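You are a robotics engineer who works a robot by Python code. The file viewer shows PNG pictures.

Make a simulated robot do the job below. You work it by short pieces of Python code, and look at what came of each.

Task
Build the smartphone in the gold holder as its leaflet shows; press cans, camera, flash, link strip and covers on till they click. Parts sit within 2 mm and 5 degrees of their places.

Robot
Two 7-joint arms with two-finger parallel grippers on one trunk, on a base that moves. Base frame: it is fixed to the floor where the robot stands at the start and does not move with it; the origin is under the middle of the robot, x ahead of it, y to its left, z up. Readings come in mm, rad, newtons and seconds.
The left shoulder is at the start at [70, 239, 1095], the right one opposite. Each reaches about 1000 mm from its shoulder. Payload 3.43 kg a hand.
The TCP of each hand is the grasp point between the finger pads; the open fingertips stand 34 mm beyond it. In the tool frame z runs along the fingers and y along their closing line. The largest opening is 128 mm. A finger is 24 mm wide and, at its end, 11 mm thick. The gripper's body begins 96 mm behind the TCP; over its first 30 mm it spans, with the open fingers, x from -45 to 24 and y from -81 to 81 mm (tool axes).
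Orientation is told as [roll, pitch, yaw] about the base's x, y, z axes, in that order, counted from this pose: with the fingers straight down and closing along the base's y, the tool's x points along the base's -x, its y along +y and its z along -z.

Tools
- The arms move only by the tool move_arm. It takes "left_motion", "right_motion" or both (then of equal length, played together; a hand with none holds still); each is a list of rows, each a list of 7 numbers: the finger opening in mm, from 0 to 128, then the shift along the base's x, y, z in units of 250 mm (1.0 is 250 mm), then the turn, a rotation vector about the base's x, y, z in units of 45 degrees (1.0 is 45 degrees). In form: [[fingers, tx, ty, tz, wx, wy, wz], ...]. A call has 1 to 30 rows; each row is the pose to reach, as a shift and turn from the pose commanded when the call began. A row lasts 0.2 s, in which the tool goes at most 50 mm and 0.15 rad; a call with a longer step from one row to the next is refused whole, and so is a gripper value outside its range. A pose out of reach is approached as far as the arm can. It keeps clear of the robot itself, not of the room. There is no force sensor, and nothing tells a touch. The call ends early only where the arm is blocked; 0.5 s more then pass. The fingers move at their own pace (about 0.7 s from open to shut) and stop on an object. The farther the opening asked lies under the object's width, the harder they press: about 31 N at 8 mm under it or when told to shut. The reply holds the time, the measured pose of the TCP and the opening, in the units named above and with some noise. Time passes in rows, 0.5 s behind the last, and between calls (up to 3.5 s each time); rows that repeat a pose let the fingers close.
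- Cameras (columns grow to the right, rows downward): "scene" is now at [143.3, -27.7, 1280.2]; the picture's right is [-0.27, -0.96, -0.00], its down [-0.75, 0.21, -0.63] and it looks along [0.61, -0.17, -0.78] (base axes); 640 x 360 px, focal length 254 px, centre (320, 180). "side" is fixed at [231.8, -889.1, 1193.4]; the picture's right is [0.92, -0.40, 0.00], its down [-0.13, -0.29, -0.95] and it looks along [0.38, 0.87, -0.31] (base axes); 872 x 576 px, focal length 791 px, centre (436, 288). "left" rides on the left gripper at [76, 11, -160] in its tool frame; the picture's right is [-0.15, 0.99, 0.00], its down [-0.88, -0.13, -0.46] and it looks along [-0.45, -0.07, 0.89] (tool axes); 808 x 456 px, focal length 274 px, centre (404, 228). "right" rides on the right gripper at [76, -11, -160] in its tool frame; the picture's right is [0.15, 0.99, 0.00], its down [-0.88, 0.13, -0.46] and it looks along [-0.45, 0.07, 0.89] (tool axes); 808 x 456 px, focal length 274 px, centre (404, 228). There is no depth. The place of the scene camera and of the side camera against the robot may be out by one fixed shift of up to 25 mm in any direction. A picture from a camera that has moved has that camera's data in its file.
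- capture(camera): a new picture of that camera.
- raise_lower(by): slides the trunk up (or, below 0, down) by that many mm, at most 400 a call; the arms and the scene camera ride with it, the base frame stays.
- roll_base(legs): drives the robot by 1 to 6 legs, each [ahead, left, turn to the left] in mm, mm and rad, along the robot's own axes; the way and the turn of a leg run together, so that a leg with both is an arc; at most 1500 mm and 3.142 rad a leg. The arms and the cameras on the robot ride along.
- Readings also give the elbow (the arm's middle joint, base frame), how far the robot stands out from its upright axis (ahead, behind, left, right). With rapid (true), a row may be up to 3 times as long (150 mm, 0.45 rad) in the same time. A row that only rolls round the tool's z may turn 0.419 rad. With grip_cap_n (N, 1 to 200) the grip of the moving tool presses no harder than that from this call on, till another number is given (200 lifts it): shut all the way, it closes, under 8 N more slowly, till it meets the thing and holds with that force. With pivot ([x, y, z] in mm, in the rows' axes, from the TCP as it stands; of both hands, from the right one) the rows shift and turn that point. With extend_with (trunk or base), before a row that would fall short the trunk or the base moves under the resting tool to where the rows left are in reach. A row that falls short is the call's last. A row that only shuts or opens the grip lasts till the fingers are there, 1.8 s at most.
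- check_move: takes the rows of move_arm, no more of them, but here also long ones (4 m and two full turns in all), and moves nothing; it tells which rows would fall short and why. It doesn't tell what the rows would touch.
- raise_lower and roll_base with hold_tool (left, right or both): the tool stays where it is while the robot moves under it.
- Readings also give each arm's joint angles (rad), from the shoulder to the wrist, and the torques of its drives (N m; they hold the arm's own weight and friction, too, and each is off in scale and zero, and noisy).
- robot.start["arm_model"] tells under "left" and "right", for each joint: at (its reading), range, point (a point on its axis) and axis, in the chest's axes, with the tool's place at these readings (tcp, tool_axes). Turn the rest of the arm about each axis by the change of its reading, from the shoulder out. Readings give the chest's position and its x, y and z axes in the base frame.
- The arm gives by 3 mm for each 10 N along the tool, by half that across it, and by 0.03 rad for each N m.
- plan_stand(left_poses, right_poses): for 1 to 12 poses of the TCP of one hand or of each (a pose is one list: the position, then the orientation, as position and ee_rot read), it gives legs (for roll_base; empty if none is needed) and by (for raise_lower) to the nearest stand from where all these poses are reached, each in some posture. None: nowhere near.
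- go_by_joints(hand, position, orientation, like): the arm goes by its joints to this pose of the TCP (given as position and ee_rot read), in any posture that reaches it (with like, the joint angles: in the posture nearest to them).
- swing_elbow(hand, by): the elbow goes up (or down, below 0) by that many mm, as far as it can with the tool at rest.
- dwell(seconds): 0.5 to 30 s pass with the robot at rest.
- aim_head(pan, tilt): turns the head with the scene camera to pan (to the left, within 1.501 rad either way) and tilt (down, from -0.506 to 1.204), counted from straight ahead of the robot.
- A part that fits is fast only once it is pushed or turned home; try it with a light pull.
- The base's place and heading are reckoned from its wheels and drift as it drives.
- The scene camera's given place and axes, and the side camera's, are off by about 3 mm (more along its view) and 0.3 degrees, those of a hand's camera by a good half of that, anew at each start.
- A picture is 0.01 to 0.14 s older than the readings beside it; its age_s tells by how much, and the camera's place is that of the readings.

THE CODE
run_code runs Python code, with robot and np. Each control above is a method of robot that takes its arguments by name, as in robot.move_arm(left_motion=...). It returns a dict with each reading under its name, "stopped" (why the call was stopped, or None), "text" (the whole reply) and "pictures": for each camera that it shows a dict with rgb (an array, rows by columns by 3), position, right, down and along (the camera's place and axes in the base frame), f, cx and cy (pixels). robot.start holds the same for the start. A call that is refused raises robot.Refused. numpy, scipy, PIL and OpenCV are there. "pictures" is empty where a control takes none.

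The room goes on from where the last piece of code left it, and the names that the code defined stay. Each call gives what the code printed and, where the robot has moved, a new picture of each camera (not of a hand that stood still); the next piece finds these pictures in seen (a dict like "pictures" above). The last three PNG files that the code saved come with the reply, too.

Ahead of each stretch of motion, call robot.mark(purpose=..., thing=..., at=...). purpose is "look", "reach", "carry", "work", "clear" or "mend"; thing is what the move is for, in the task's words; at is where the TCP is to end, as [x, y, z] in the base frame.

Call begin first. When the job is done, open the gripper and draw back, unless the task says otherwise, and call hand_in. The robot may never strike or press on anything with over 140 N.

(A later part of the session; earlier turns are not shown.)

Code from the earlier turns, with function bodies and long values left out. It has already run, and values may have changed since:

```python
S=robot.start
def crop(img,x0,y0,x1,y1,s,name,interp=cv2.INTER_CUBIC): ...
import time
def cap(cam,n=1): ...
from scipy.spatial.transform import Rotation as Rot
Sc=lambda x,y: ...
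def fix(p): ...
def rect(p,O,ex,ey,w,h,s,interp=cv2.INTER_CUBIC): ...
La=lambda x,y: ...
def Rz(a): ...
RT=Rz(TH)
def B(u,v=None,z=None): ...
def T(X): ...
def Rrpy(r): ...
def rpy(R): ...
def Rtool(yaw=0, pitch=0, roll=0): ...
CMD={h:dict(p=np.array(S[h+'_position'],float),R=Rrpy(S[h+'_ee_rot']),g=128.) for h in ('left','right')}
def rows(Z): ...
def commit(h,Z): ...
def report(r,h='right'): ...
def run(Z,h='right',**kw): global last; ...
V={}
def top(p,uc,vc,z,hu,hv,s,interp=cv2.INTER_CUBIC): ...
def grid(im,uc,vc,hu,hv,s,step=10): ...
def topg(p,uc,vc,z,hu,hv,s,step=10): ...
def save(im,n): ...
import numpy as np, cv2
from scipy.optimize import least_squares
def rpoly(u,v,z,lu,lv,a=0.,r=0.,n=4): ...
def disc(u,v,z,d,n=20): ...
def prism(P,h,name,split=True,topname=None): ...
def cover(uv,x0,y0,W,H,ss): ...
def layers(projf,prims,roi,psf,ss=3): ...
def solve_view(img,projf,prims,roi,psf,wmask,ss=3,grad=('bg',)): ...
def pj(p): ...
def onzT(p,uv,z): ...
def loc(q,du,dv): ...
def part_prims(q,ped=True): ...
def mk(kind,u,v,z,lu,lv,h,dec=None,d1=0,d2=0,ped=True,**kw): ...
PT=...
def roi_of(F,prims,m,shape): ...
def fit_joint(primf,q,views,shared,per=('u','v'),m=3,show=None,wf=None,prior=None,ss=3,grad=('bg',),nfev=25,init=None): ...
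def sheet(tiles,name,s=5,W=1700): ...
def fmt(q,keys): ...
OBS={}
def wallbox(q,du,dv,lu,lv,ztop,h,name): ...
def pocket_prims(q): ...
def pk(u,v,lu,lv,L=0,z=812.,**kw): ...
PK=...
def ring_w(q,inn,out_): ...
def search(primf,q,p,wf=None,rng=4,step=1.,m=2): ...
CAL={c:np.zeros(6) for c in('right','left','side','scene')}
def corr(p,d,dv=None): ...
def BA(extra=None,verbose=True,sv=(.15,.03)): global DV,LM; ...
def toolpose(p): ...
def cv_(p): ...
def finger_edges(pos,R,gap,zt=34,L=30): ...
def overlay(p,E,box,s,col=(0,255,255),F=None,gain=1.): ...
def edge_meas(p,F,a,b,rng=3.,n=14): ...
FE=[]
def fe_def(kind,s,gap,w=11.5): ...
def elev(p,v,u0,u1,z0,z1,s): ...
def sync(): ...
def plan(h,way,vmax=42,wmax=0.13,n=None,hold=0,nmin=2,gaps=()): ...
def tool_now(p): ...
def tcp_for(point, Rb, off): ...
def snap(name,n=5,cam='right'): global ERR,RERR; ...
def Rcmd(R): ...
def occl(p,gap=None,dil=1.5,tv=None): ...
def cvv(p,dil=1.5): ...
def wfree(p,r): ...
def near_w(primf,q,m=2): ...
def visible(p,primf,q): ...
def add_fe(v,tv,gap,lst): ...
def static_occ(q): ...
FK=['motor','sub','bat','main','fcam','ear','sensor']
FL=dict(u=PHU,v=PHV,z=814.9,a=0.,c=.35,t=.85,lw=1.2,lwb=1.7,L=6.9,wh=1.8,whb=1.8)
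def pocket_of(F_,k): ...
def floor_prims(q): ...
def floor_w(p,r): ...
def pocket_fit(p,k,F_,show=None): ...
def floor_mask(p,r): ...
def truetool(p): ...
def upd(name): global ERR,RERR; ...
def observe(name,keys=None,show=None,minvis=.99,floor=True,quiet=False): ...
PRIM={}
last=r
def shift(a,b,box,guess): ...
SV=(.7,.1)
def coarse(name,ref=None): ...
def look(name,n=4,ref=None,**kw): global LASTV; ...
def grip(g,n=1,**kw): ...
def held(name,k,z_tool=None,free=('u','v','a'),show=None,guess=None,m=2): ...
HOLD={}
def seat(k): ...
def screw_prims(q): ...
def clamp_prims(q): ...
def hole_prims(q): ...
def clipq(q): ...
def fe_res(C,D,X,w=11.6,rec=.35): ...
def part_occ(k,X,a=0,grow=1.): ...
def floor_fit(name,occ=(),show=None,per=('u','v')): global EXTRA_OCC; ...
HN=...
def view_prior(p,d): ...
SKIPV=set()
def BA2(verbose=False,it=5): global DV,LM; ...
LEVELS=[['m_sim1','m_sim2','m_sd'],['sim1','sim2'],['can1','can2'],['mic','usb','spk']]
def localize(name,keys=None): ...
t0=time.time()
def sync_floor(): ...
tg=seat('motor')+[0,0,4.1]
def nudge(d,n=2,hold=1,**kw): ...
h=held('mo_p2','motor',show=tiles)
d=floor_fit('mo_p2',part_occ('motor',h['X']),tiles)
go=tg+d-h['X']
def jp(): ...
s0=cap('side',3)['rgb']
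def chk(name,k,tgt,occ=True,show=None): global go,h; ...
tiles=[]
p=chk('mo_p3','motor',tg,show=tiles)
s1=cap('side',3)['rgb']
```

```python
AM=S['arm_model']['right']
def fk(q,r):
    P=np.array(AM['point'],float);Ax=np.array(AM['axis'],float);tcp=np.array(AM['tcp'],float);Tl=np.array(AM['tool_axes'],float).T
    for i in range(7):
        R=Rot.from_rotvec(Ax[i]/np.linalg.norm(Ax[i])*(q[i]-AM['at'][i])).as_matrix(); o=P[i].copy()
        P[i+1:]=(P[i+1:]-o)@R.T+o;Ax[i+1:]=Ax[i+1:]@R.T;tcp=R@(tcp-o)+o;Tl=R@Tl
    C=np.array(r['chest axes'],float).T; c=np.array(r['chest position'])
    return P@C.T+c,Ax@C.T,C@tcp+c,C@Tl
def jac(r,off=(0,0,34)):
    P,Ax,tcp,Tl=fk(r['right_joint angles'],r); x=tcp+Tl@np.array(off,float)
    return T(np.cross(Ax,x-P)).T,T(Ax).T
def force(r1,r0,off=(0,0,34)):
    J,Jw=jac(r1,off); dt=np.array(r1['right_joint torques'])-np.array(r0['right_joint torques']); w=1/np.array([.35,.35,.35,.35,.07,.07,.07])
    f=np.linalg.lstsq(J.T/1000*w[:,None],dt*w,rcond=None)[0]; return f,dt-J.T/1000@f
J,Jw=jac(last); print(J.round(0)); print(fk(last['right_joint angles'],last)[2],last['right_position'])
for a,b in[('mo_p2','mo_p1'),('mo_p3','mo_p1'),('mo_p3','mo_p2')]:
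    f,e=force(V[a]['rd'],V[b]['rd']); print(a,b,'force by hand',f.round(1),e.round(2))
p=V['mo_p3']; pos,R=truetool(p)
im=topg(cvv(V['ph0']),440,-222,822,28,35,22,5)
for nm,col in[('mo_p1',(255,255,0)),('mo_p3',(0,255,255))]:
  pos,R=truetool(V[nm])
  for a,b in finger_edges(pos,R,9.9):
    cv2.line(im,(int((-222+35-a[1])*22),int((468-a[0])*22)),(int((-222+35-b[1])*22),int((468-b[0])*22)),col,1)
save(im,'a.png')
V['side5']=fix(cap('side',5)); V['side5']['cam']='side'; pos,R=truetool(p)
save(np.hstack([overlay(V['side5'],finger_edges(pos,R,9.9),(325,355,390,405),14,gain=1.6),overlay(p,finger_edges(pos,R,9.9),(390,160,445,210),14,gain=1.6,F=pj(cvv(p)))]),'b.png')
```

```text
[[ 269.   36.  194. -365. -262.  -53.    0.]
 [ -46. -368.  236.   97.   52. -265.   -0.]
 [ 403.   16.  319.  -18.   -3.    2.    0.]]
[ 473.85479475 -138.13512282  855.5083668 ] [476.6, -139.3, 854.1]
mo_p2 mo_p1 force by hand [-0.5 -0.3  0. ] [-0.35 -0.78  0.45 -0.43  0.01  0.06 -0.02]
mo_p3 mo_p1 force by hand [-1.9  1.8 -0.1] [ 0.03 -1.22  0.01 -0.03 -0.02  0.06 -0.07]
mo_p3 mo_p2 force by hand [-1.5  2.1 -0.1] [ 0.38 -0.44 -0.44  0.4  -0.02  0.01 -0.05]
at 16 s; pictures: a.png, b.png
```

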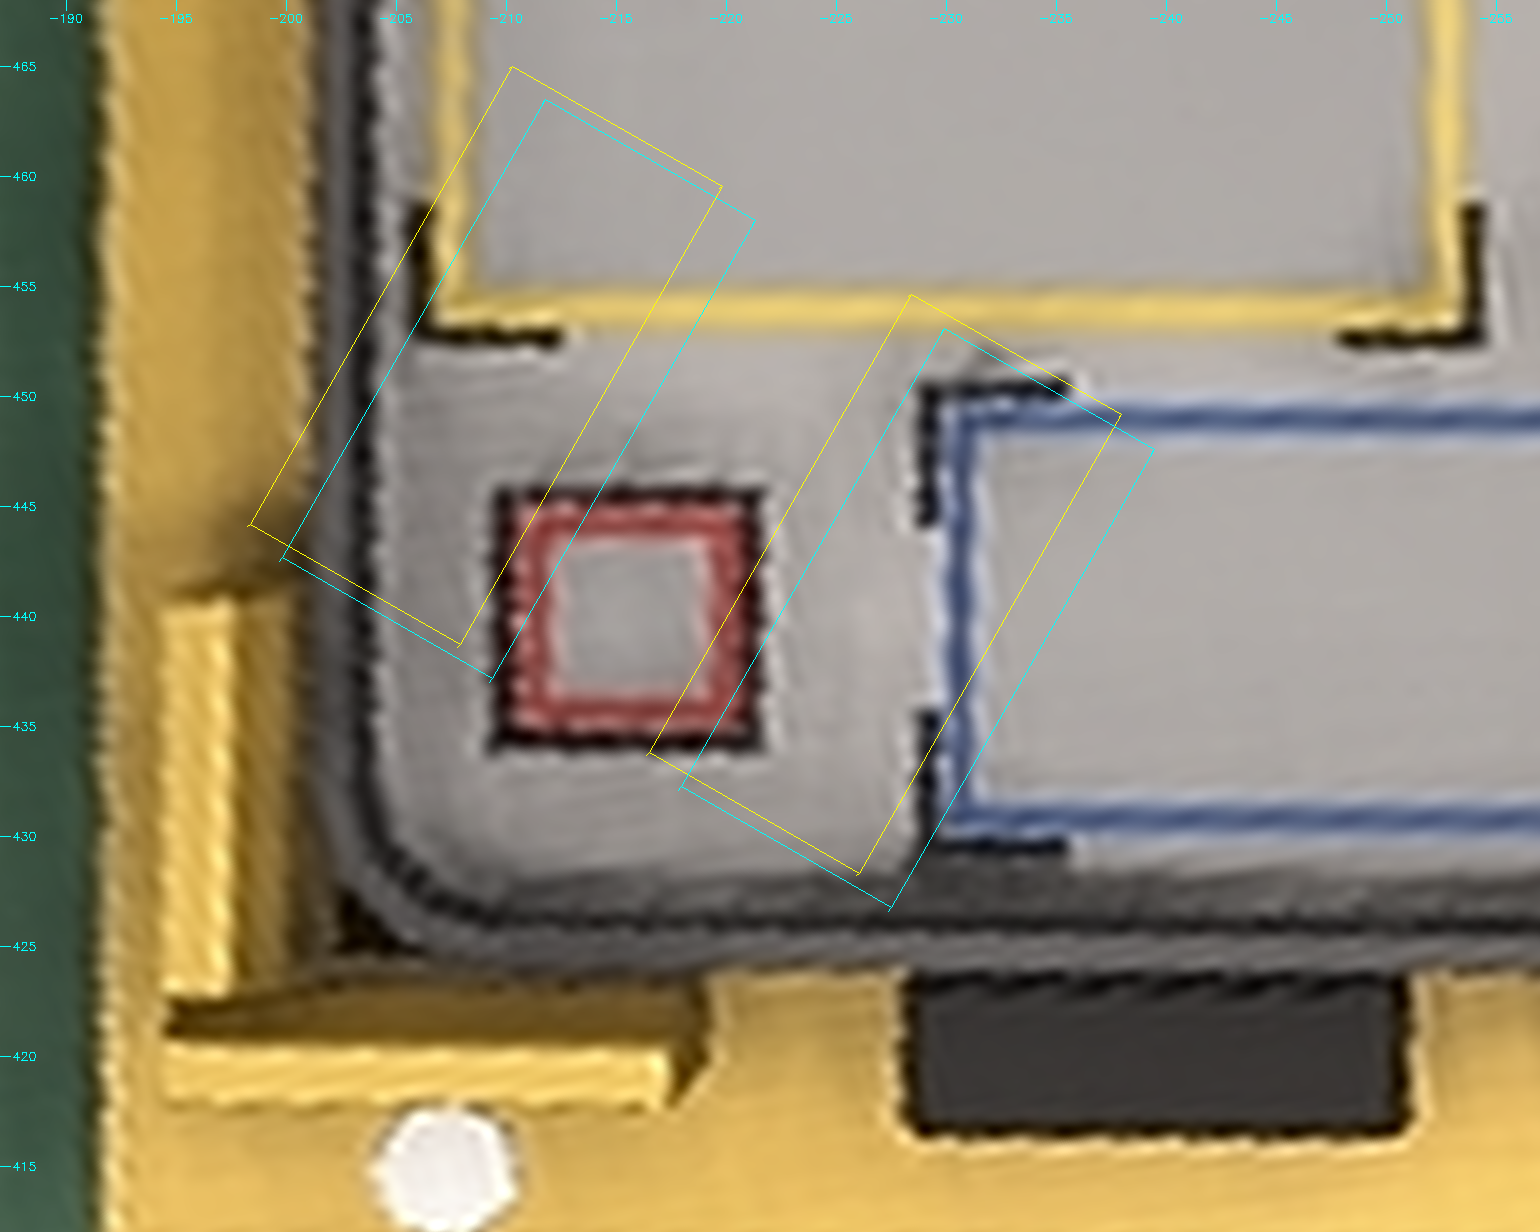

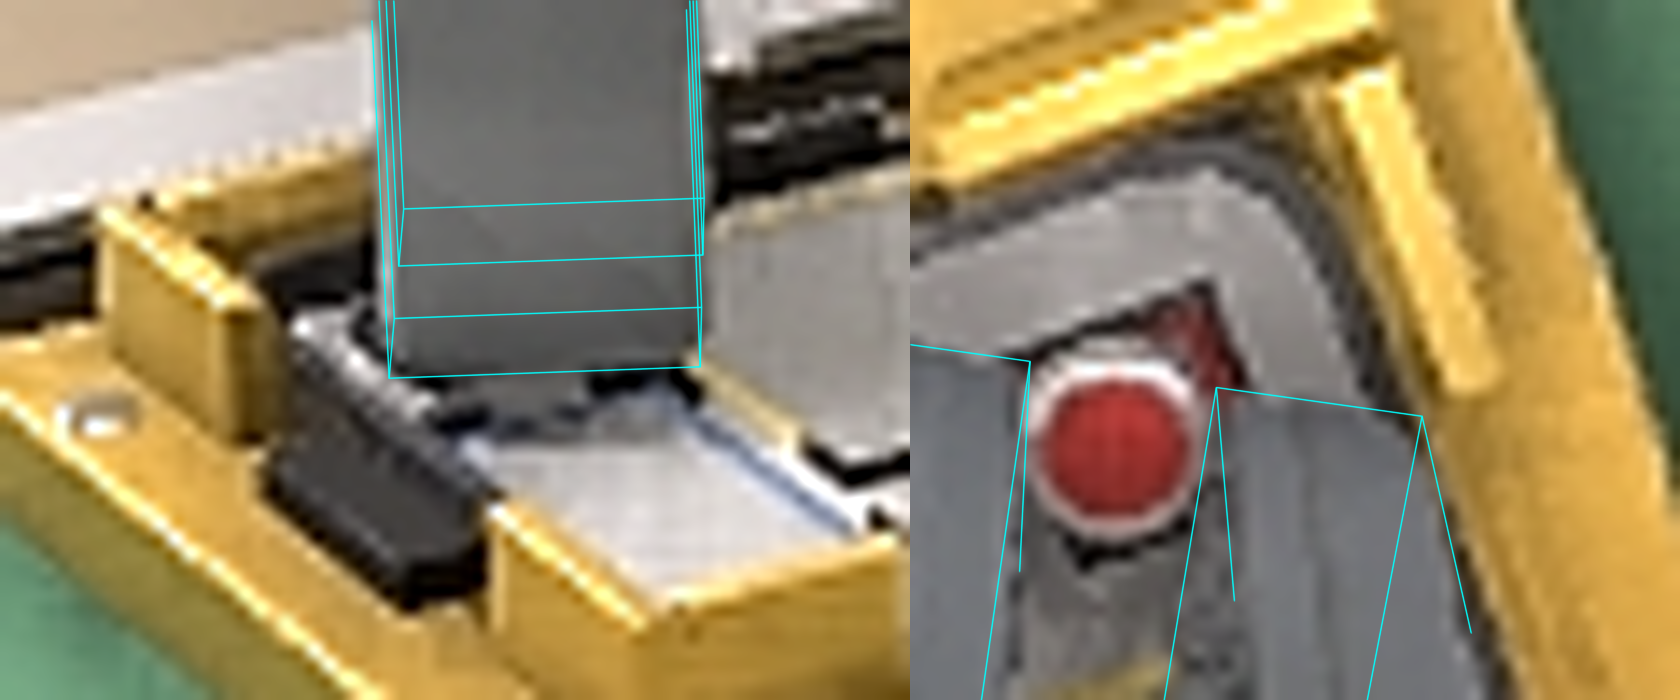

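```python
def turn_about(off,dR,d=(0,0,0),n=2,hold=1,**kw):
    c=CMD['right']; R=dR@c['R']; p=c['p']+c['R']@off-R@off+B(np.array(d,float))
    return run(plan('right',[(p,R)],n=n,hold=hold,gaps=kw.pop('gaps',())),**kw)
REF=V['mo_p1']['rd']
turn_about(HOLD['motor']['off'],Rz(np.radians(-4.5)),[0.1,-.2,0],n=3); jp(); print('force',force(last,REF)[0].round(1))
tiles=[]; p=chk('mo_p4','motor',tg,show=None)
def zoom(p,box=(365,160,455,230),s=12,g=1.4): return np.clip(cv2.resize(p['rgb'][box[1]:box[3],box[0]:box[2]],None,fx=s,fy=s,interpolation=cv2.INTER_CUBIC)*g,0,255).astype(np.uint8)
save(zoom(p),'a.png')
```

```text
t 16.9 stop None | T [ 444.59 -218.29  852.8 ] err [-1.73  0.64  0.71] rot err [-0.32  0.32  0.22] gap 9.4 base [0.5, 1.5, -0.003] chest [4.4, -0.2, 1093.2]
[1.723, 0.639, -1.768, 2.197, -1.536, 1.422, -1.173] [20.76, -1.23, 8.02, -0.84, -0.62, -0.54, 0.13] [429.8, -468.4, 1141.1]
force [ 2.1  0.7 -2.2]
mo_p4 tool [ 443.59 -218.72  851.65] tip z 817.65 ERR [-2.72  0.21 -0.44] rot [-0.12  0.25  0.12] reading-pic [1.   0.44 1.15]
loc n 6 rms 0.03 mo_p4 true tool [ 443.9  -218.92  853.89] tip [ 443.84 -219.14  819.89] ERR [-2.41  0.01  1.79] rot [-0.21  0.23  0.19] dv [ 0.06  1.18 -1.83 -0.05 -0.04 -0.09]
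held motor at [ 437.93 -214.45  821.27] yaw -3.99 tool off [ 7.51  0.55 32.6 ] rms 11.6
floor offset [0.02 0.02 0.  ] da 0.00 rms 2.5
to go [ 1.46  0.14 -3.11]
at 17 s; pictures: scene, right, side, a.png
```

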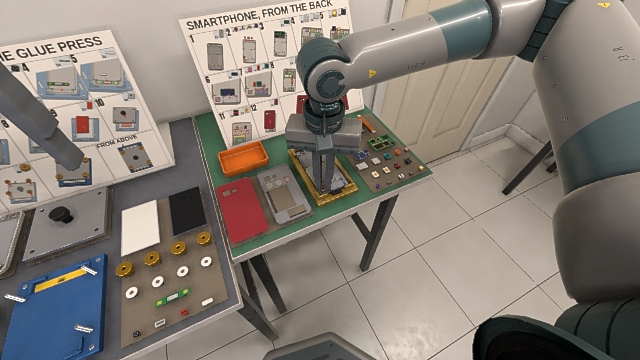

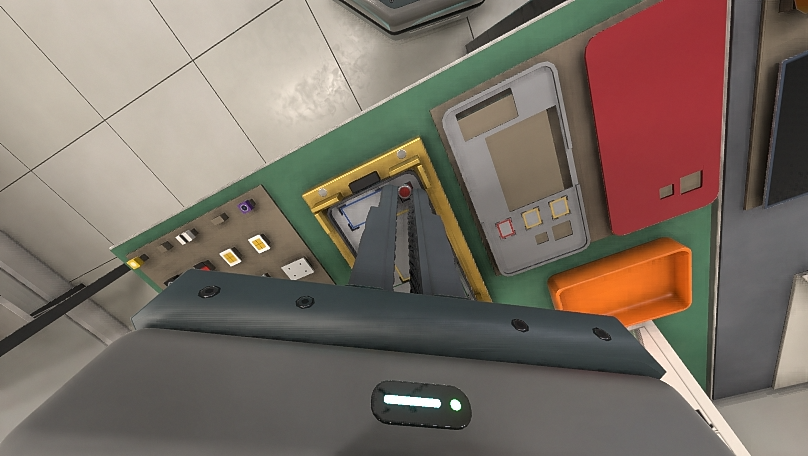

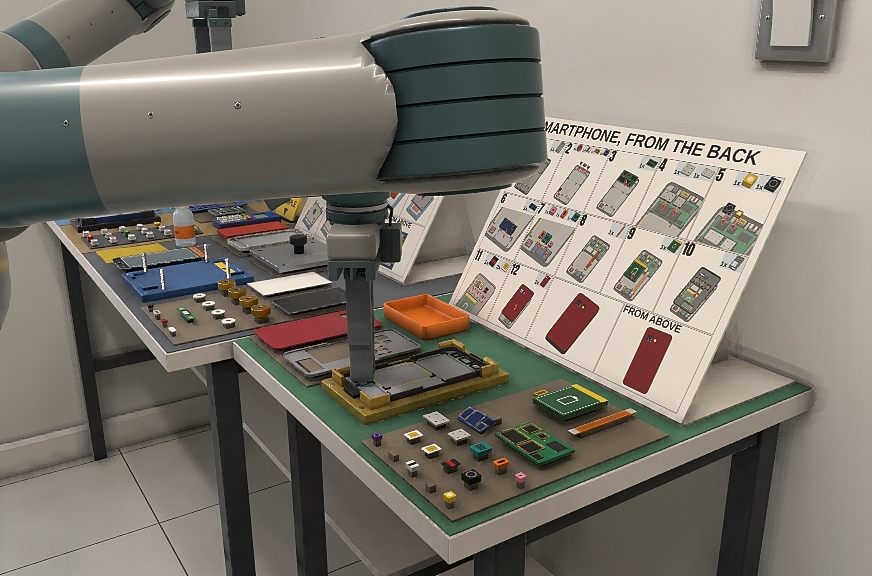

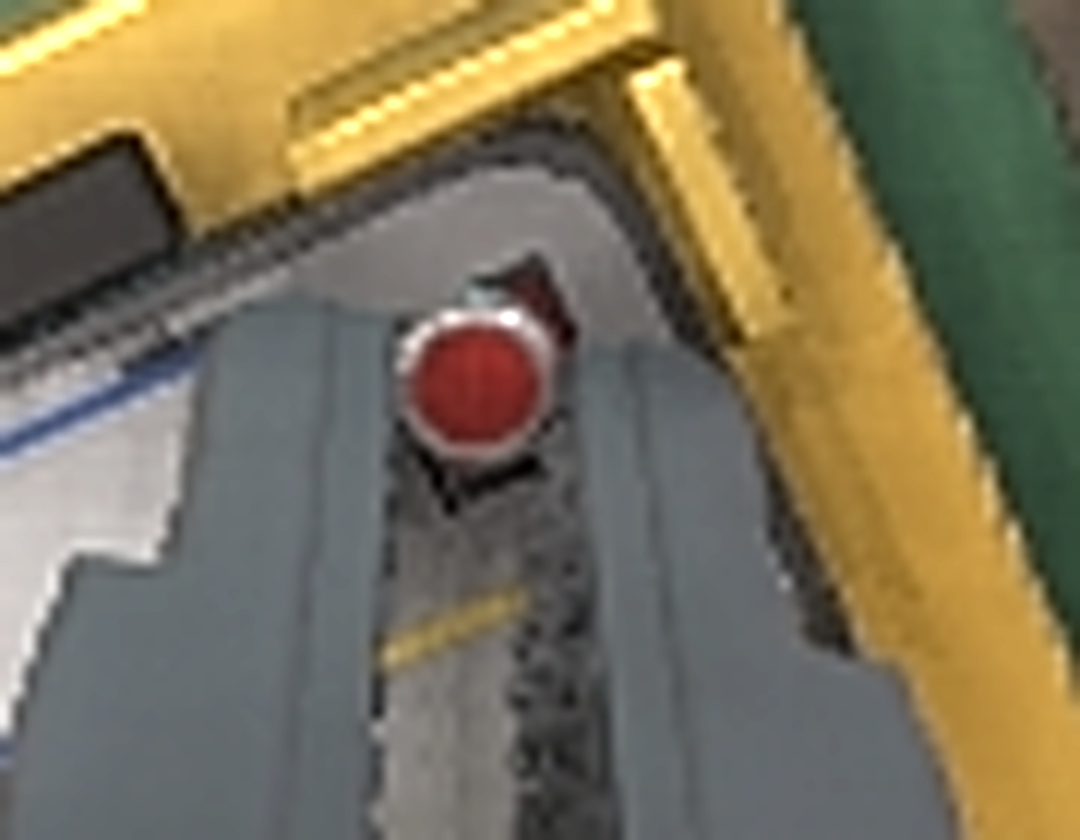

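```python
def PH(du,dv,dz=0): return np.r_[loc(FL,du,dv),FL['z']+dz]
def solve1(name,a,b,var,x0,rng=2.):
    p=cvv(V[name]); F=pj(p); m=edge_meas(p,F,PH(*a(x0)),PH(*b(x0)),rng=rng,n=20)
    def r(x):
        A_,B_=F(PH(*a(x[0]))),F(PH(*b(x[0]))); d=(B_-A_)/np.linalg.norm(B_-A_); return (m[0]-A_)@np.array([-d[1],d[0]])
    x=least_squares(r,[x0]).x[0]; print(name,var,'%.2f'%x,'sd %.2f n %d'%(m[2],m[3])); return x
vr=solve1('ph0',lambda x:(-50,x,0),lambda x:(-20,x,0),'right inner',-36.4)
vr2=solve1('ph0',lambda x:(25,x,0),lambda x:(50,x,0),'right inner',-36.4)
vl=solve1('ph0',lambda x:(-52,x,0),lambda x:(-20,x,0),'left inner',36.4,1.5)
vl2=solve1('mo_h',lambda x:(-58,x,0),lambda x:(-49,x,0),'left inner',36.4,1.5)
for nm in['mo_h','mo_d2','side0','r0']:
    solve1(nm,lambda x:(-45,vr,x),lambda x:(-20,vr,x),'rim top',4.6)
for nm in['mo_h','mo_d2','side0']:
    solve1(nm,lambda x:(-8,vr,x),lambda x:(8,vr,x),'notch top',1.4)
vo=solve1('ph0',lambda x:(-50,x,4.6),lambda x:(-20,x,4.6),'right outer',-38.4,1.5)
vo=solve1('ph0',lambda x:(-50,x,4.6),lambda x:(-20,x,4.6),'left outer',38.4,1.5)
solve1('mo_h',lambda x:(-50,vo,x),lambda x:(-20,vo,x),'left rim top',4.6)
crop(V['mo_h']['rgb'],590,75,770,320,6,'a.png',cv2.INTER_LANCZOS4);
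```

```text
ph0 right inner -37.04 sd 0.17 n 20
ph0 right inner -36.93 sd 0.17 n 20
ph0 left inner 36.83 sd 0.13 n 17
mo_h left inner 36.87 sd 0.16 n 20
mo_h rim top 5.16 sd 0.13 n 20
mo_d2 rim top 5.09 sd 0.16 n 20
side0 rim top 4.76 sd 0.11 n 20
r0 rim top 4.55 sd 0.15 n 20
mo_h notch top 2.07 sd 0.09 n 20
mo_d2 notch top 1.87 sd 0.15 n 20
side0 notch top 1.56 sd 0.13 n 20
ph0 right outer -39.05 sd 0.11 n 9
ph0 left outer 38.93 sd 0.20 n 20
mo_h left rim top 4.85 sd 0.14 n 20
at 17 s; pictures: a.png
```

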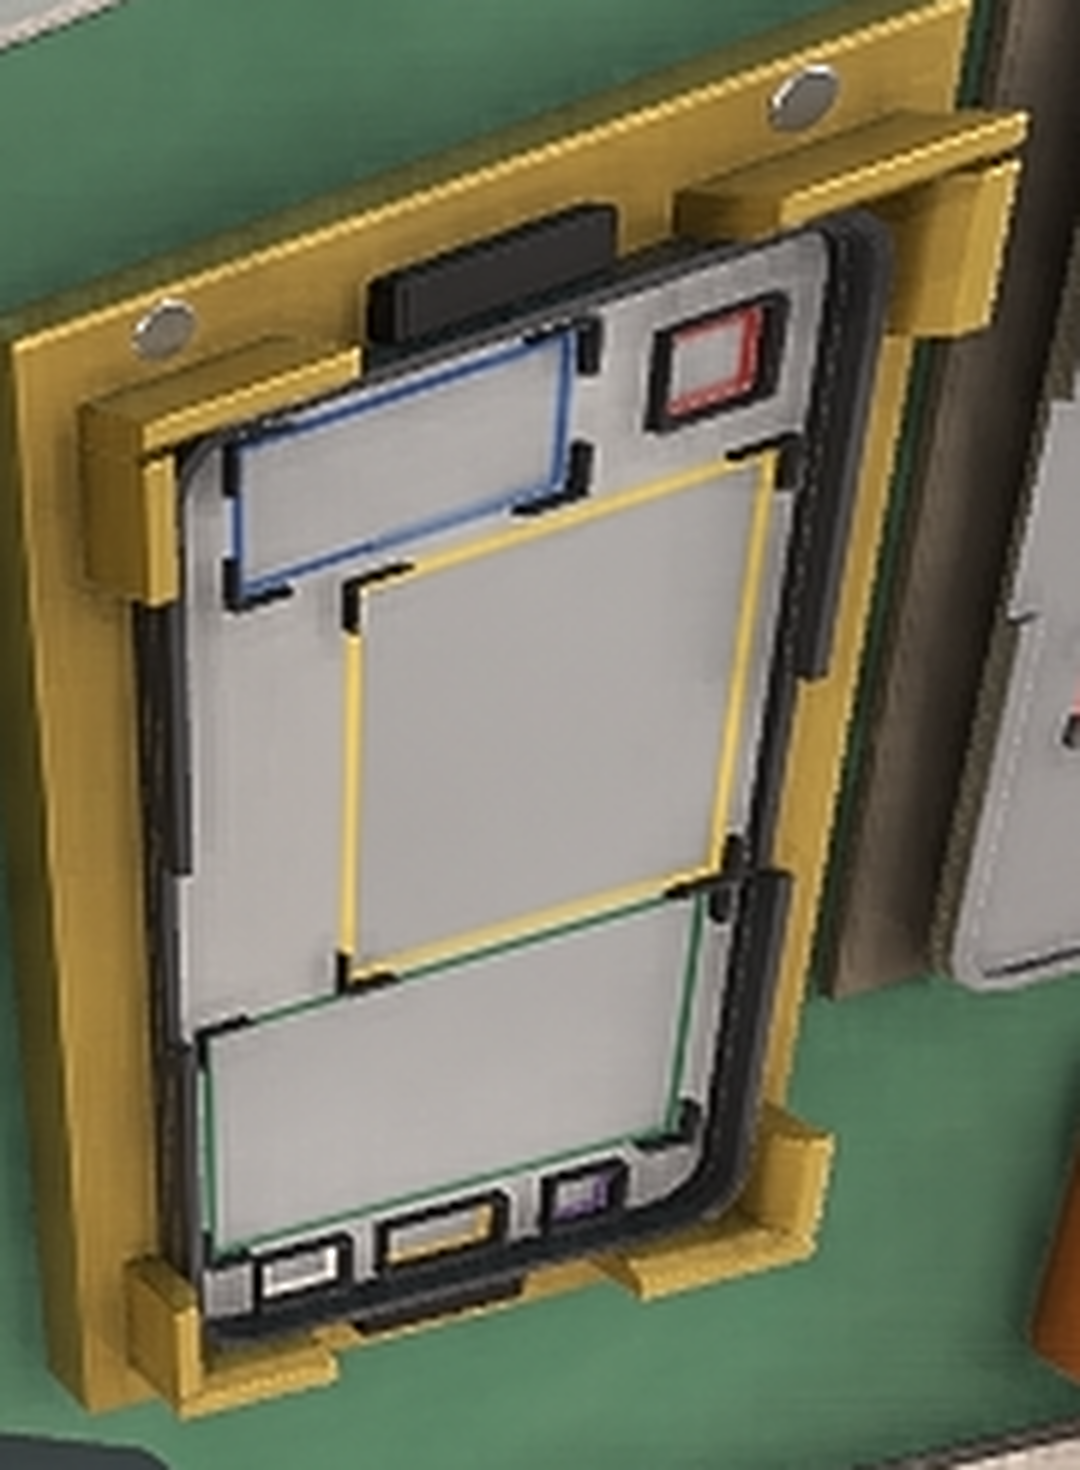

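```python
TIP=34.8
nudge([.1,-.2,.9],n=1); jp(); print('force',force(last,REF)[0].round(1))
p=chk('mo_p5','motor',tg); save(zoom(p),'a.png')
```

```text
t 17.5 stop None | T [ 445.12 -218.18  852.9 ] err [-1.3   0.95 -0.09] rot err [-0.32  0.11  0.05] gap 9.4 base [0.6, 1.5, -0.003] chest [4.8, -0.2, 1093.2]
[1.724, 0.639, -1.766, 2.197, -1.538, 1.422, -1.169] [21.83, -1.64, 7.94, -0.92, -0.16, -0.31, 0.02] [430.3, -469.5, 1142.0]
force [0.3 0.2 0.6]
mo_p5 tool [ 444.12 -218.57  851.8 ] tip z 817.80 ERR [-2.3   0.56 -1.19] rot [-0.13  0.13 -0.01] reading-pic [1.   0.39 1.1 ]
loc n 6 rms 0.02 mo_p5 true tool [ 444.41 -218.79  854.01] tip [ 444.42 -219.02  820.01] ERR [-2.01  0.34  1.02] rot [-0.23  0.1   0.02] dv [ 0.1   1.12 -1.8  -0.07 -0.06 -0.07]
held motor at [ 438.52 -214.39  821.38] yaw -4.16 tool off [ 7.48  0.49 32.6 ] rms 14.1
floor offset [0.02 0.03 0.  ] da 0.00 rms 2.6
to go [ 0.87  0.09 -3.22]
at 17 s; pictures: scene, side, a.png
```

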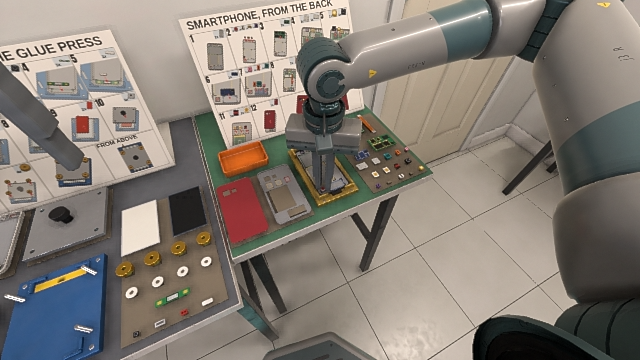

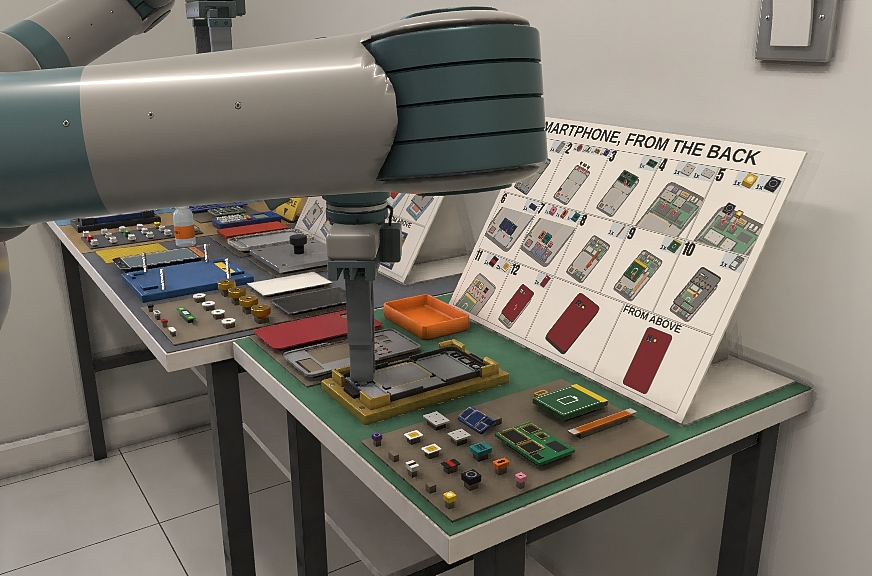

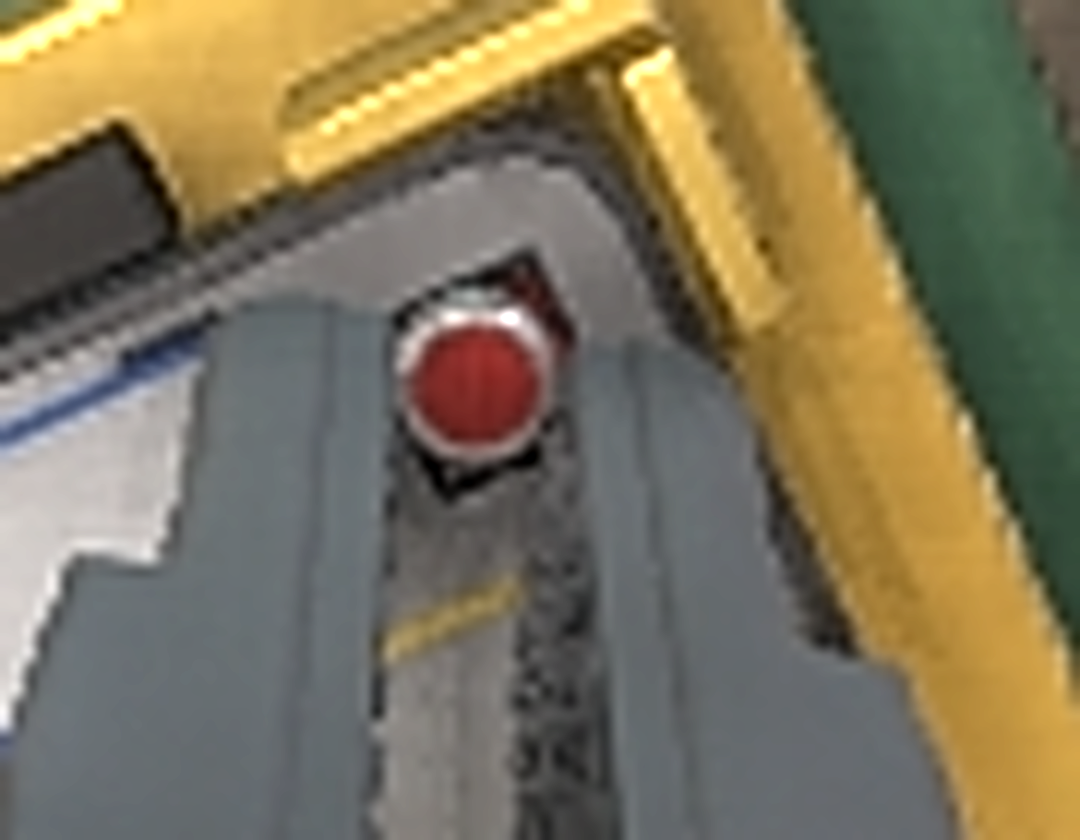

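```python
def top_w(q,shrink=0.):
    def wf(p,r):
        P=disc(q['u'],q['v'],q['z'],q['lu']-shrink) if q['kind']=='round' else rpoly(q['u'],q['v'],q['z'],q['lu']-shrink,q['lv']-shrink,q['a'])
        _,M=layers(pj(p),[('a',P)],r,(0.3,0,1),3); return np.clip(M[1]*2-1,0,1)*wfree(p,r)
    return wf
tiles=[]
for nm in['mo_g','mo_p1','mo_p2','mo_p4','mo_p5']:
    p=cvv(V[nm],dil=0); pos,R=truetool(V[nm]); X=T(pos+R@HOLD['motor']['off']); q=dict(PT['motor'],u=X[0],v=X[1],z=X[2],pu=0)
    o,e=fit_joint(part_prims,q,[p],['d1'],wf=top_w(q,-.6),grad=('d1','body'),show=tiles); a=o[0]
    print(nm,((B([a['u'],a['v'],a['z']])-pos)@R).round(2),a['d1'],e)
sheet(tiles,'a.png',12)
```

```text
mo_g [ 7.09  0.44 32.6 ] 7.940846960783024 5.418471232043868
mo_p1 [ 8.25  0.09 32.6 ] 7.895606463468573 3.7573293950196045
mo_p2 [ 8.23  0.08 32.6 ] 7.9321655490389436 4.286645098255221
mo_p4 [ 8.22  0.12 32.6 ] 7.920111026097048 3.752562215899496
mo_p5 [ 8.15  0.12 32.6 ] 7.964761406886269 3.69373183517304
at 17 s; pictures: a.png
```

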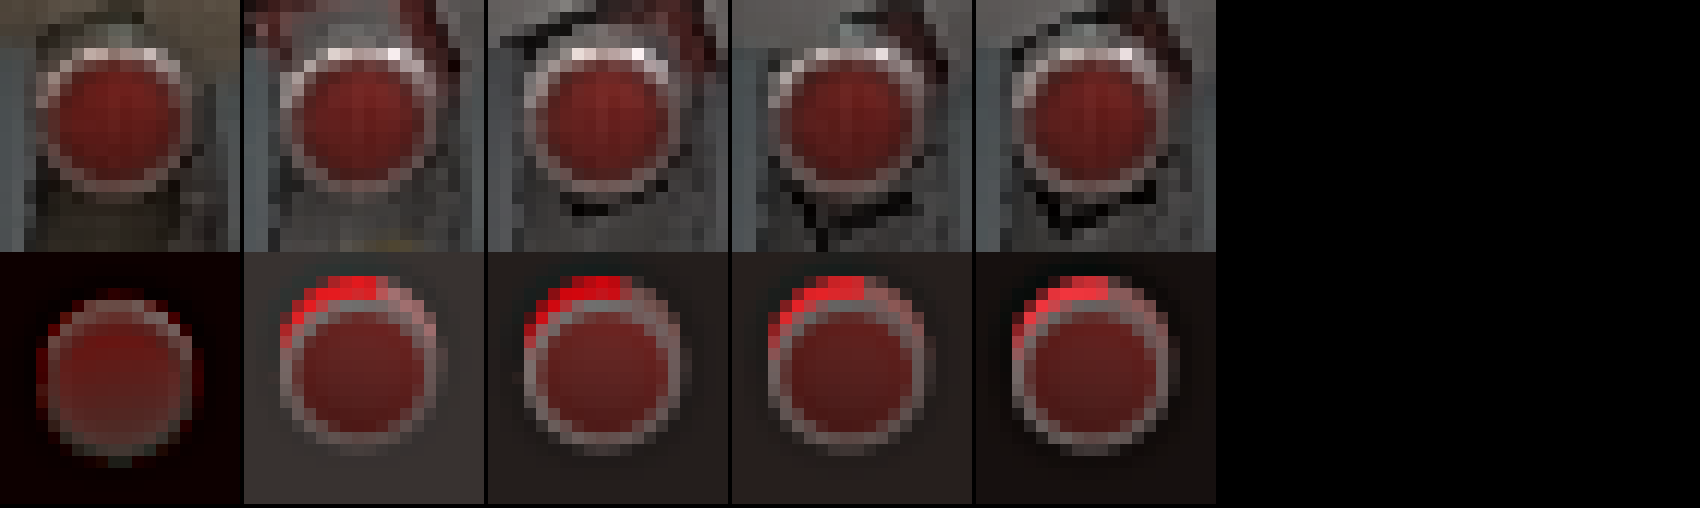

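```python
def held(name,k,free=('u','v','a'),show=None,guess=None,keep=False,shrink=-.8):
    p=cvv(V[name],dil=0); pos,R=truetool(V[name]); g=np.array(guess if guess is not None else HOLD[k]['off'],float)
    X=T(pos+R@g); ty=np.degrees(rpy(RT.T@R)[2]); q=dict(PT[k],u=X[0],v=X[1],z=X[2],pu=0,a=ty+HOLD.get(k,{}).get('da',-ty)); f=PRIM.get(k,part_prims)
    if q['kind']=='round': free=('u','v')
    for it in range(2):
        o,e=fit_joint(f,q,[p],[],per=free,wf=top_w(q,shrink),grad=('d1','body'),m=3,nfev=12,show=show if it else None); q=o[0]
    a=q; X=np.array([a['u'],a['v'],a['z']]); off=(B(X)-pos)@R
    print('held',k,'tool off',off.round(2),'da %.2f'%(a['a']-ty),'rms %.1f'%e,end=' ')
    if not keep: HOLD[k]=dict(off=off,da=a['a']-ty)
    H=HOLD[k]; H['X']=T(pos+R@H['off']); H['a']=ty+H['da']; print('at',H['X'].round(2),'yaw %.2f'%H['a']); return H
HOLD['motor']['off']=np.array([8.2,.1,32.6]); PT['motor']['d1']=7.93
h=held('mo_p5','motor'); go=tg-h['X']; print(go)
nudge([go[0]-.15,go[1],.35],n=2); jp(); print('force',force(last,REF)[0].round(1))
p=chk('mo_p6','motor',tg); save(zoom(p),'a.png')
```

```text
held motor tool off [8.32e+00 3.00e-02 3.26e+01] da 30.24 rms 6.8 at [ 437.57 -214.29  821.38] yaw -4.16
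[ 1.80334989 -0.03977064 -3.21881916]
t 18.2 stop None | T [ 445.61 -218.26  854.1 ] err [-2.46  0.91  0.76] rot err [-0.32  0.11  0.05] gap 9.4 base [0.6, 1.5, -0.003] chest [4.9, -0.1, 1093.2]
[1.724, 0.639, -1.766, 2.196, -1.538, 1.422, -1.171] [22.05, -0.97, 8.57, -1.25, 0.13, -0.15, 0.03] [430.3, -469.5, 1142.0]
force [-0.7 -0.2  2.5]
mo_p6 tool [ 447.14 -219.02  853.94] tip z 819.94 ERR [-0.93  0.15  0.59] rot [-0.22 -0.02  0.02] reading-pic [-1.53  0.76  0.16]
loc n 6 rms 0.03 mo_p6 true tool [ 445.92 -219.17  854.37] tip [ 445.95 -219.41  820.37] ERR [-2.15  0.    1.02] rot [-0.23  0.06 -0.02] dv [-0.49 -0.52 -0.85  0.07 -0.06  0.02]
held motor tool off [ 8.42 -0.   32.6 ] da 30.24 rms 6.4 at [ 439.   -214.63  821.73] yaw -4.20
floor offset [0.07 0.03 0.  ] da 0.00 rms 2.8
to go [ 0.44  0.33 -3.57]
at 18 s; pictures: scene, side, a.png
```

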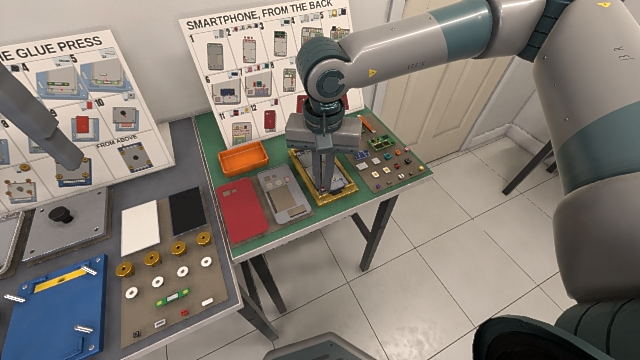

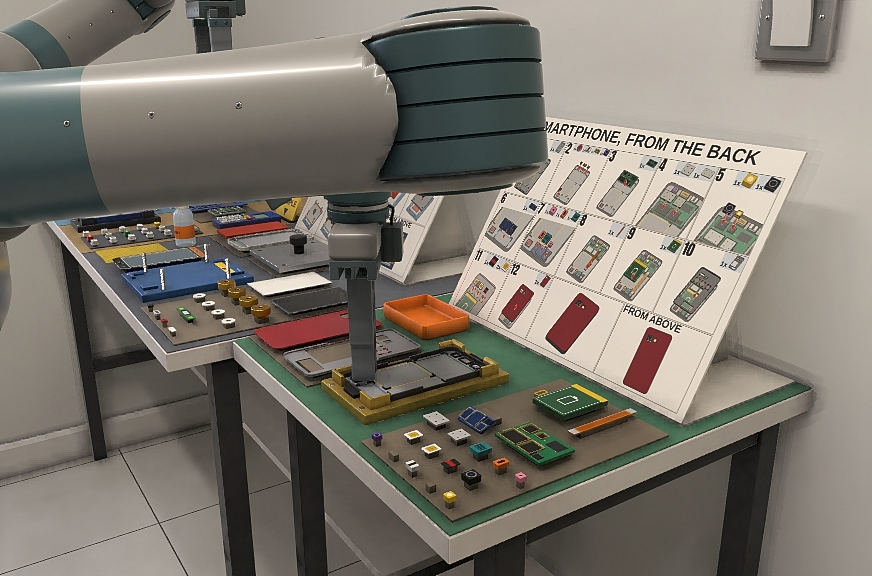

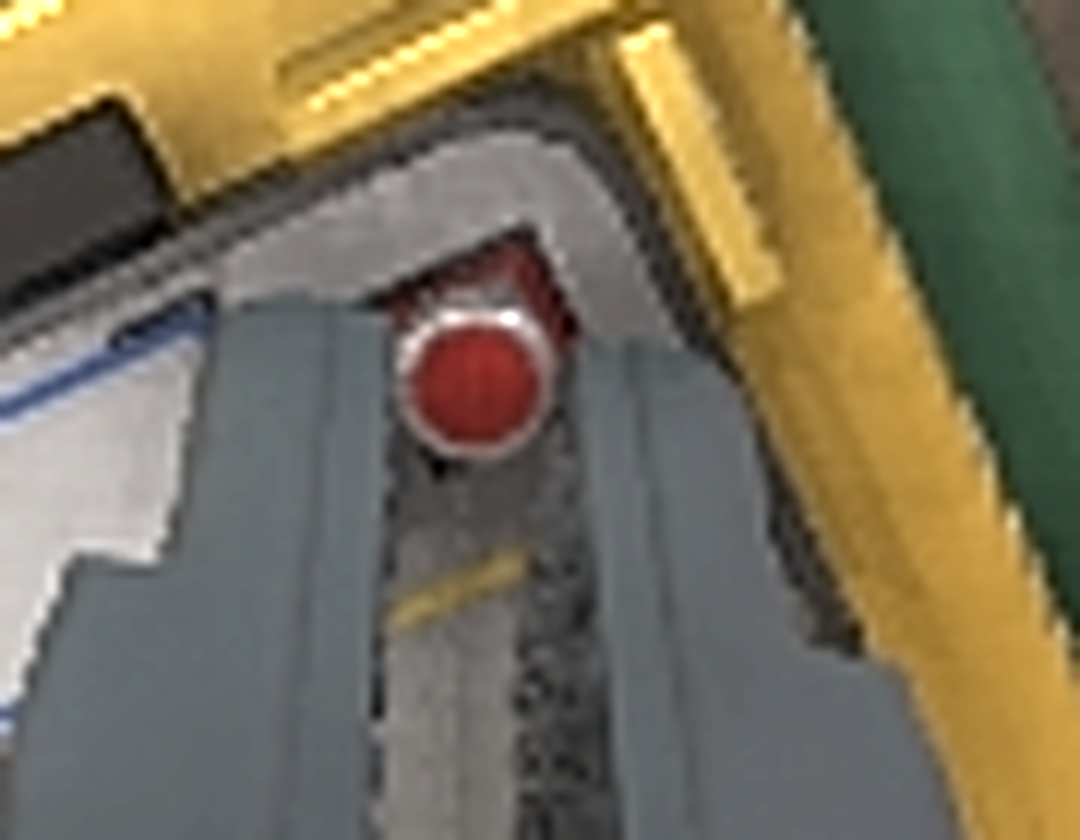

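```python
HOLD['motor']['off']=np.array([8.22,.08,32.6])
def chk(name,k,tgt,occ=True,show=None,keep=True):
    global go,h
    p=look(name); h=held(name,k,show=show,keep=keep); d=floor_fit(name,part_occ(k,h['X'],h['a']),show) if occ else 0; go=tgt+d-h['X']; print('to go',go.round(2)); return p
nudge([.15,.38,-.2],n=1); jp()
p=chk('mo_p7','motor',tg); save(zoom(p),'a.png')
```

```text
t 18.6 stop None | T [ 445.69 -218.38  854.2 ] err [-2.53  0.41  1.06] rot err [-0.23  0.05  0.05] gap 9.4 base [0.6, 1.5, -0.003] chest [4.9, -0.1, 1093.2]
[1.724, 0.639, -1.766, 2.196, -1.538, 1.422, -1.171] [22.33, -0.76, 7.97, -1.14, 0.0, -0.21, 0.07] [430.3, -469.5, 1142.0]
mo_p7 tool [ 447.26 -219.14  854.05] tip z 820.05 ERR [-0.96 -0.36  0.91] rot [-0.22 -0.03  0.01] reading-pic [-1.57  0.77  0.15]
loc n 6 rms 0.03 mo_p7 true tool [ 446.13 -219.25  854.48] tip [ 446.18 -219.49  820.48] ERR [-2.09 -0.46  1.33] rot [-0.22  0.02 -0.02] dv [-0.47 -0.51 -0.82  0.05 -0.04  0.01]
held motor tool off [8.43e+00 2.00e-02 3.26e+01] da 30.24 rms 6.7 at [ 439.45 -214.76  821.83] yaw -4.20
floor offset [0.05 0.   0.  ] da 0.00 rms 2.8
to go [-0.03  0.44 -3.68]
at 19 s; pictures: scene, side, a.png
```

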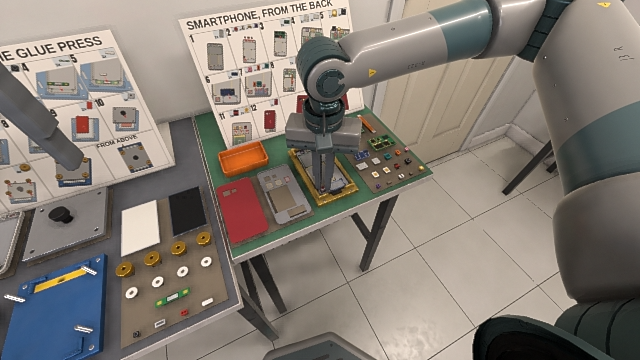

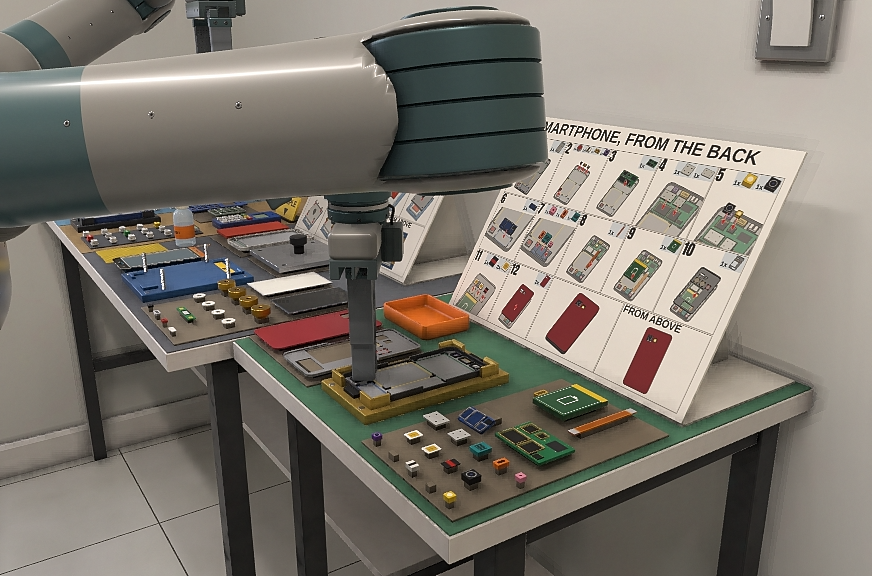

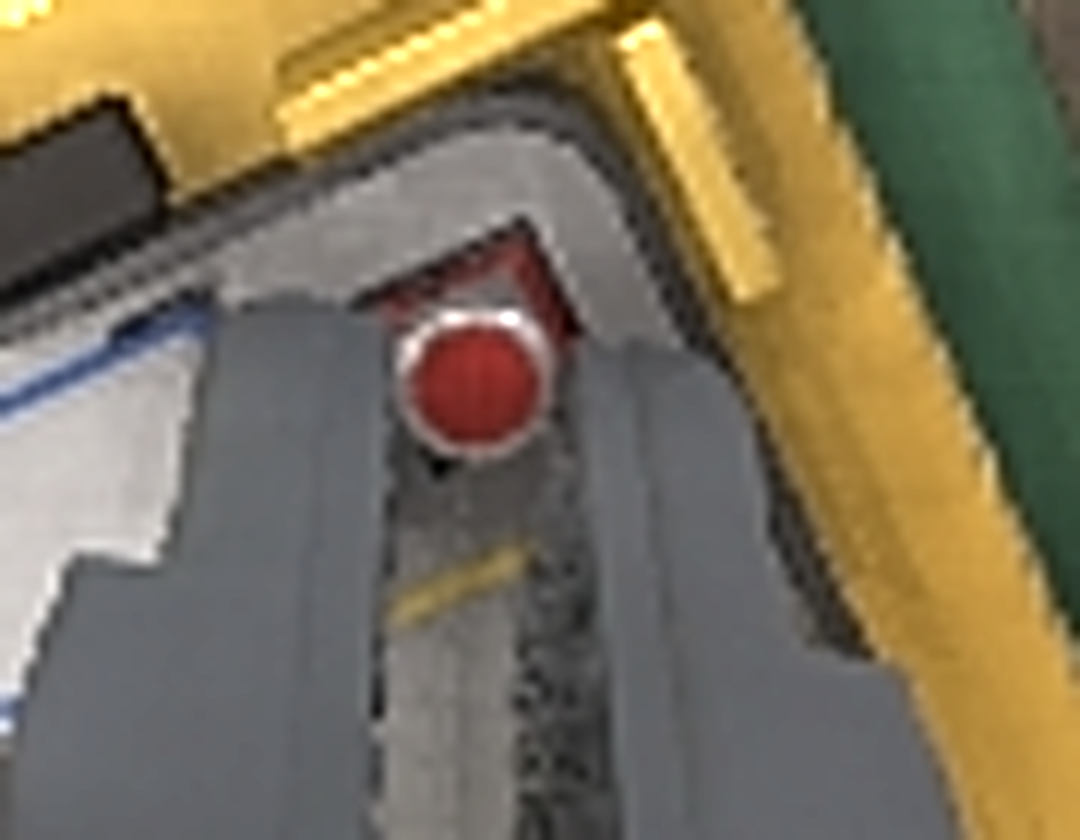

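```python
def settle(s=.5):
    global last
    last=robot.dwell(seconds=s); report(last)
settle(); jp(); p=chk('mo_p8','motor',tg); save(zoom(p),'a.png')
```

```text
t 19.1 stop None | T [ 445.69 -218.38  854.2 ] err [-2.53  0.41  1.06] rot err [-0.23  0.05  0.05] gap 9.4 base [0.6, 1.5, -0.003] chest [4.9, -0.2, 1093.2]
[1.724, 0.639, -1.766, 2.196, -1.538, 1.422, -1.171] [22.13, -0.83, 7.61, -0.89, 0.05, -0.29, 0.04] [430.3, -469.5, 1142.0]
mo_p8 tool [ 447.24 -219.14  853.94] tip z 819.95 ERR [-0.98 -0.35  0.8 ] rot [-0.22 -0.03  0.01] reading-pic [-1.55  0.76  0.26]
loc n 6 rms 0.03 mo_p8 true tool [ 446.1  -219.23  854.44] tip [ 446.15 -219.47  820.44] ERR [-2.12 -0.44  1.29] rot [-0.23  0.04 -0.03] dv [-0.42 -0.49 -0.89  0.05 -0.05  0.02]
held motor tool off [8.42e+00 1.00e-02 3.26e+01] da 30.24 rms 6.8 at [ 439.41 -214.74  821.8 ] yaw -4.21
floor offset [0.04 0.02 0.  ] da 0.00 rms 3.0
to go [ 0.    0.43 -3.64]
at 19 s; pictures: scene, side, a.png
```

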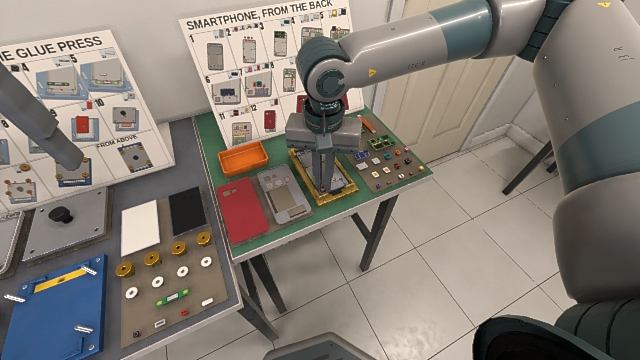

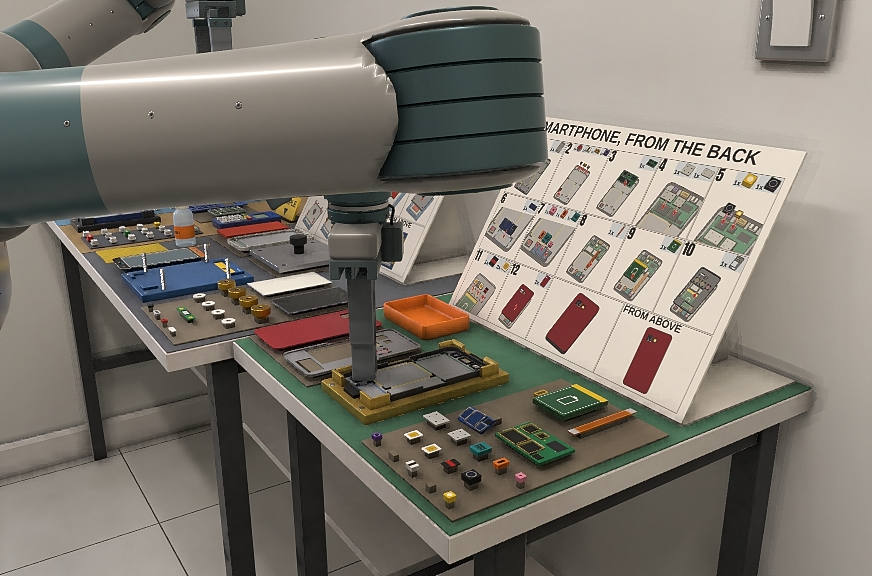

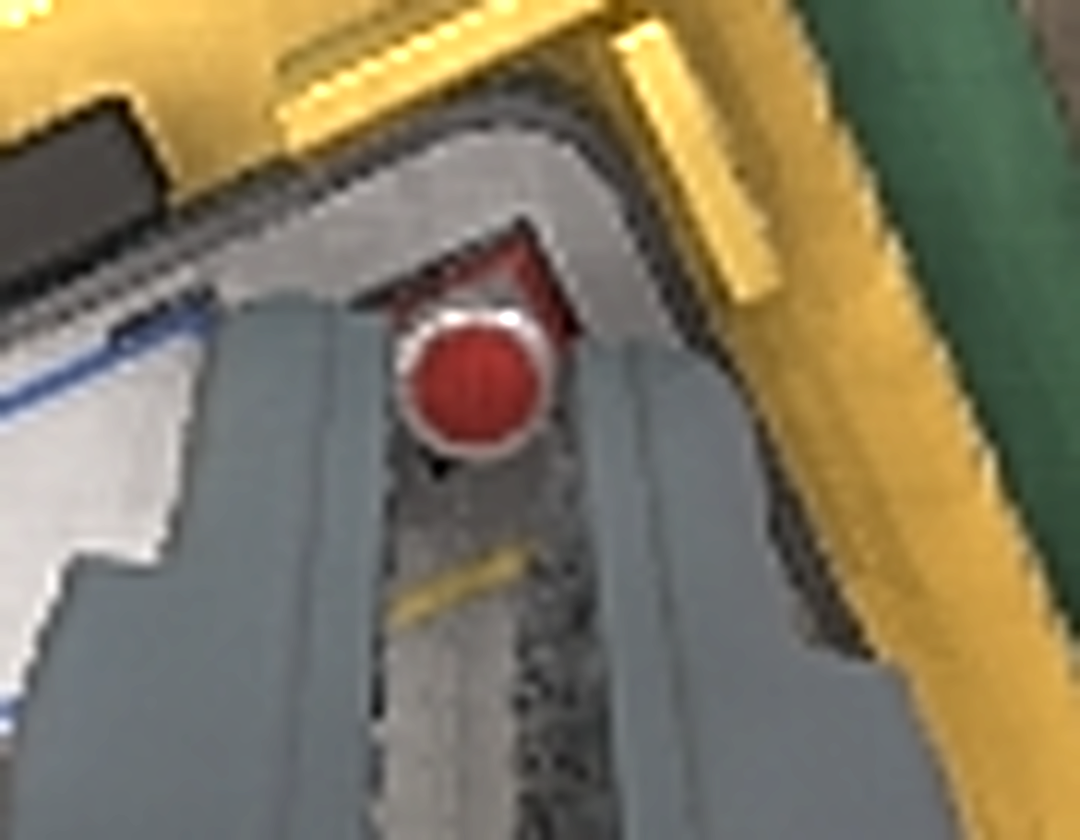

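```python
def rowsT(L,g=None):
    Z=np.zeros((len(L),7)); Z[:,0]=CMD['right']['g'] if g is None else g; Z[:,1:4]=B(np.array(L,float)); return Z
run(rowsT([[0,0,2.2],[0,0,1.0],[0,0,-.3],[0,0,-.3]])); jp(); print('force',force(last,REF)[0].round(1))
p=chk('mo_p9','motor',tg)
```

```text
t 20.1 stop None | T [ 446.54 -216.4   853.7 ] err [-1.68  2.39  0.86] rot err [-0.32  0.11 -0.01] gap 9.4 base [0.6, 1.5, -0.003] chest [4.9, -0.2, 1093.2]
[1.723, 0.635, -1.766, 2.19, -1.538, 1.422, -1.173] [21.83, -1.84, 8.0, -1.59, -0.04, -0.38, 0.02] [428.3, -467.3, 1144.9]
force [0.1 0.5 0.8]
mo_p9 tool [ 446.68 -217.6   853.86] tip z 819.86 ERR [-1.54  1.19  1.01] rot [-0.17  0.1  -0.1 ] reading-pic [-0.13  1.2  -0.16]
loc n 6 rms 0.03 mo_p9 true tool [ 447.21 -218.68  853.96] tip [ 447.23 -218.93  819.96] ERR [-1.01  0.11  1.12] rot [-0.25  0.08 -0.02] dv [-0.67  0.73  0.35 -0.05 -0.02 -0.1 ]
held motor tool off [ 8.42e+00 -2.00e-02  3.26e+01] da 30.24 rms 6.8 at [ 440.5  -214.21  821.33] yaw -4.20
floor offset [0.06 0.06 0.  ] da 0.00 rms 3.0
to go [-1.07 -0.07 -3.17]
at 20 s; pictures: scene, side
```

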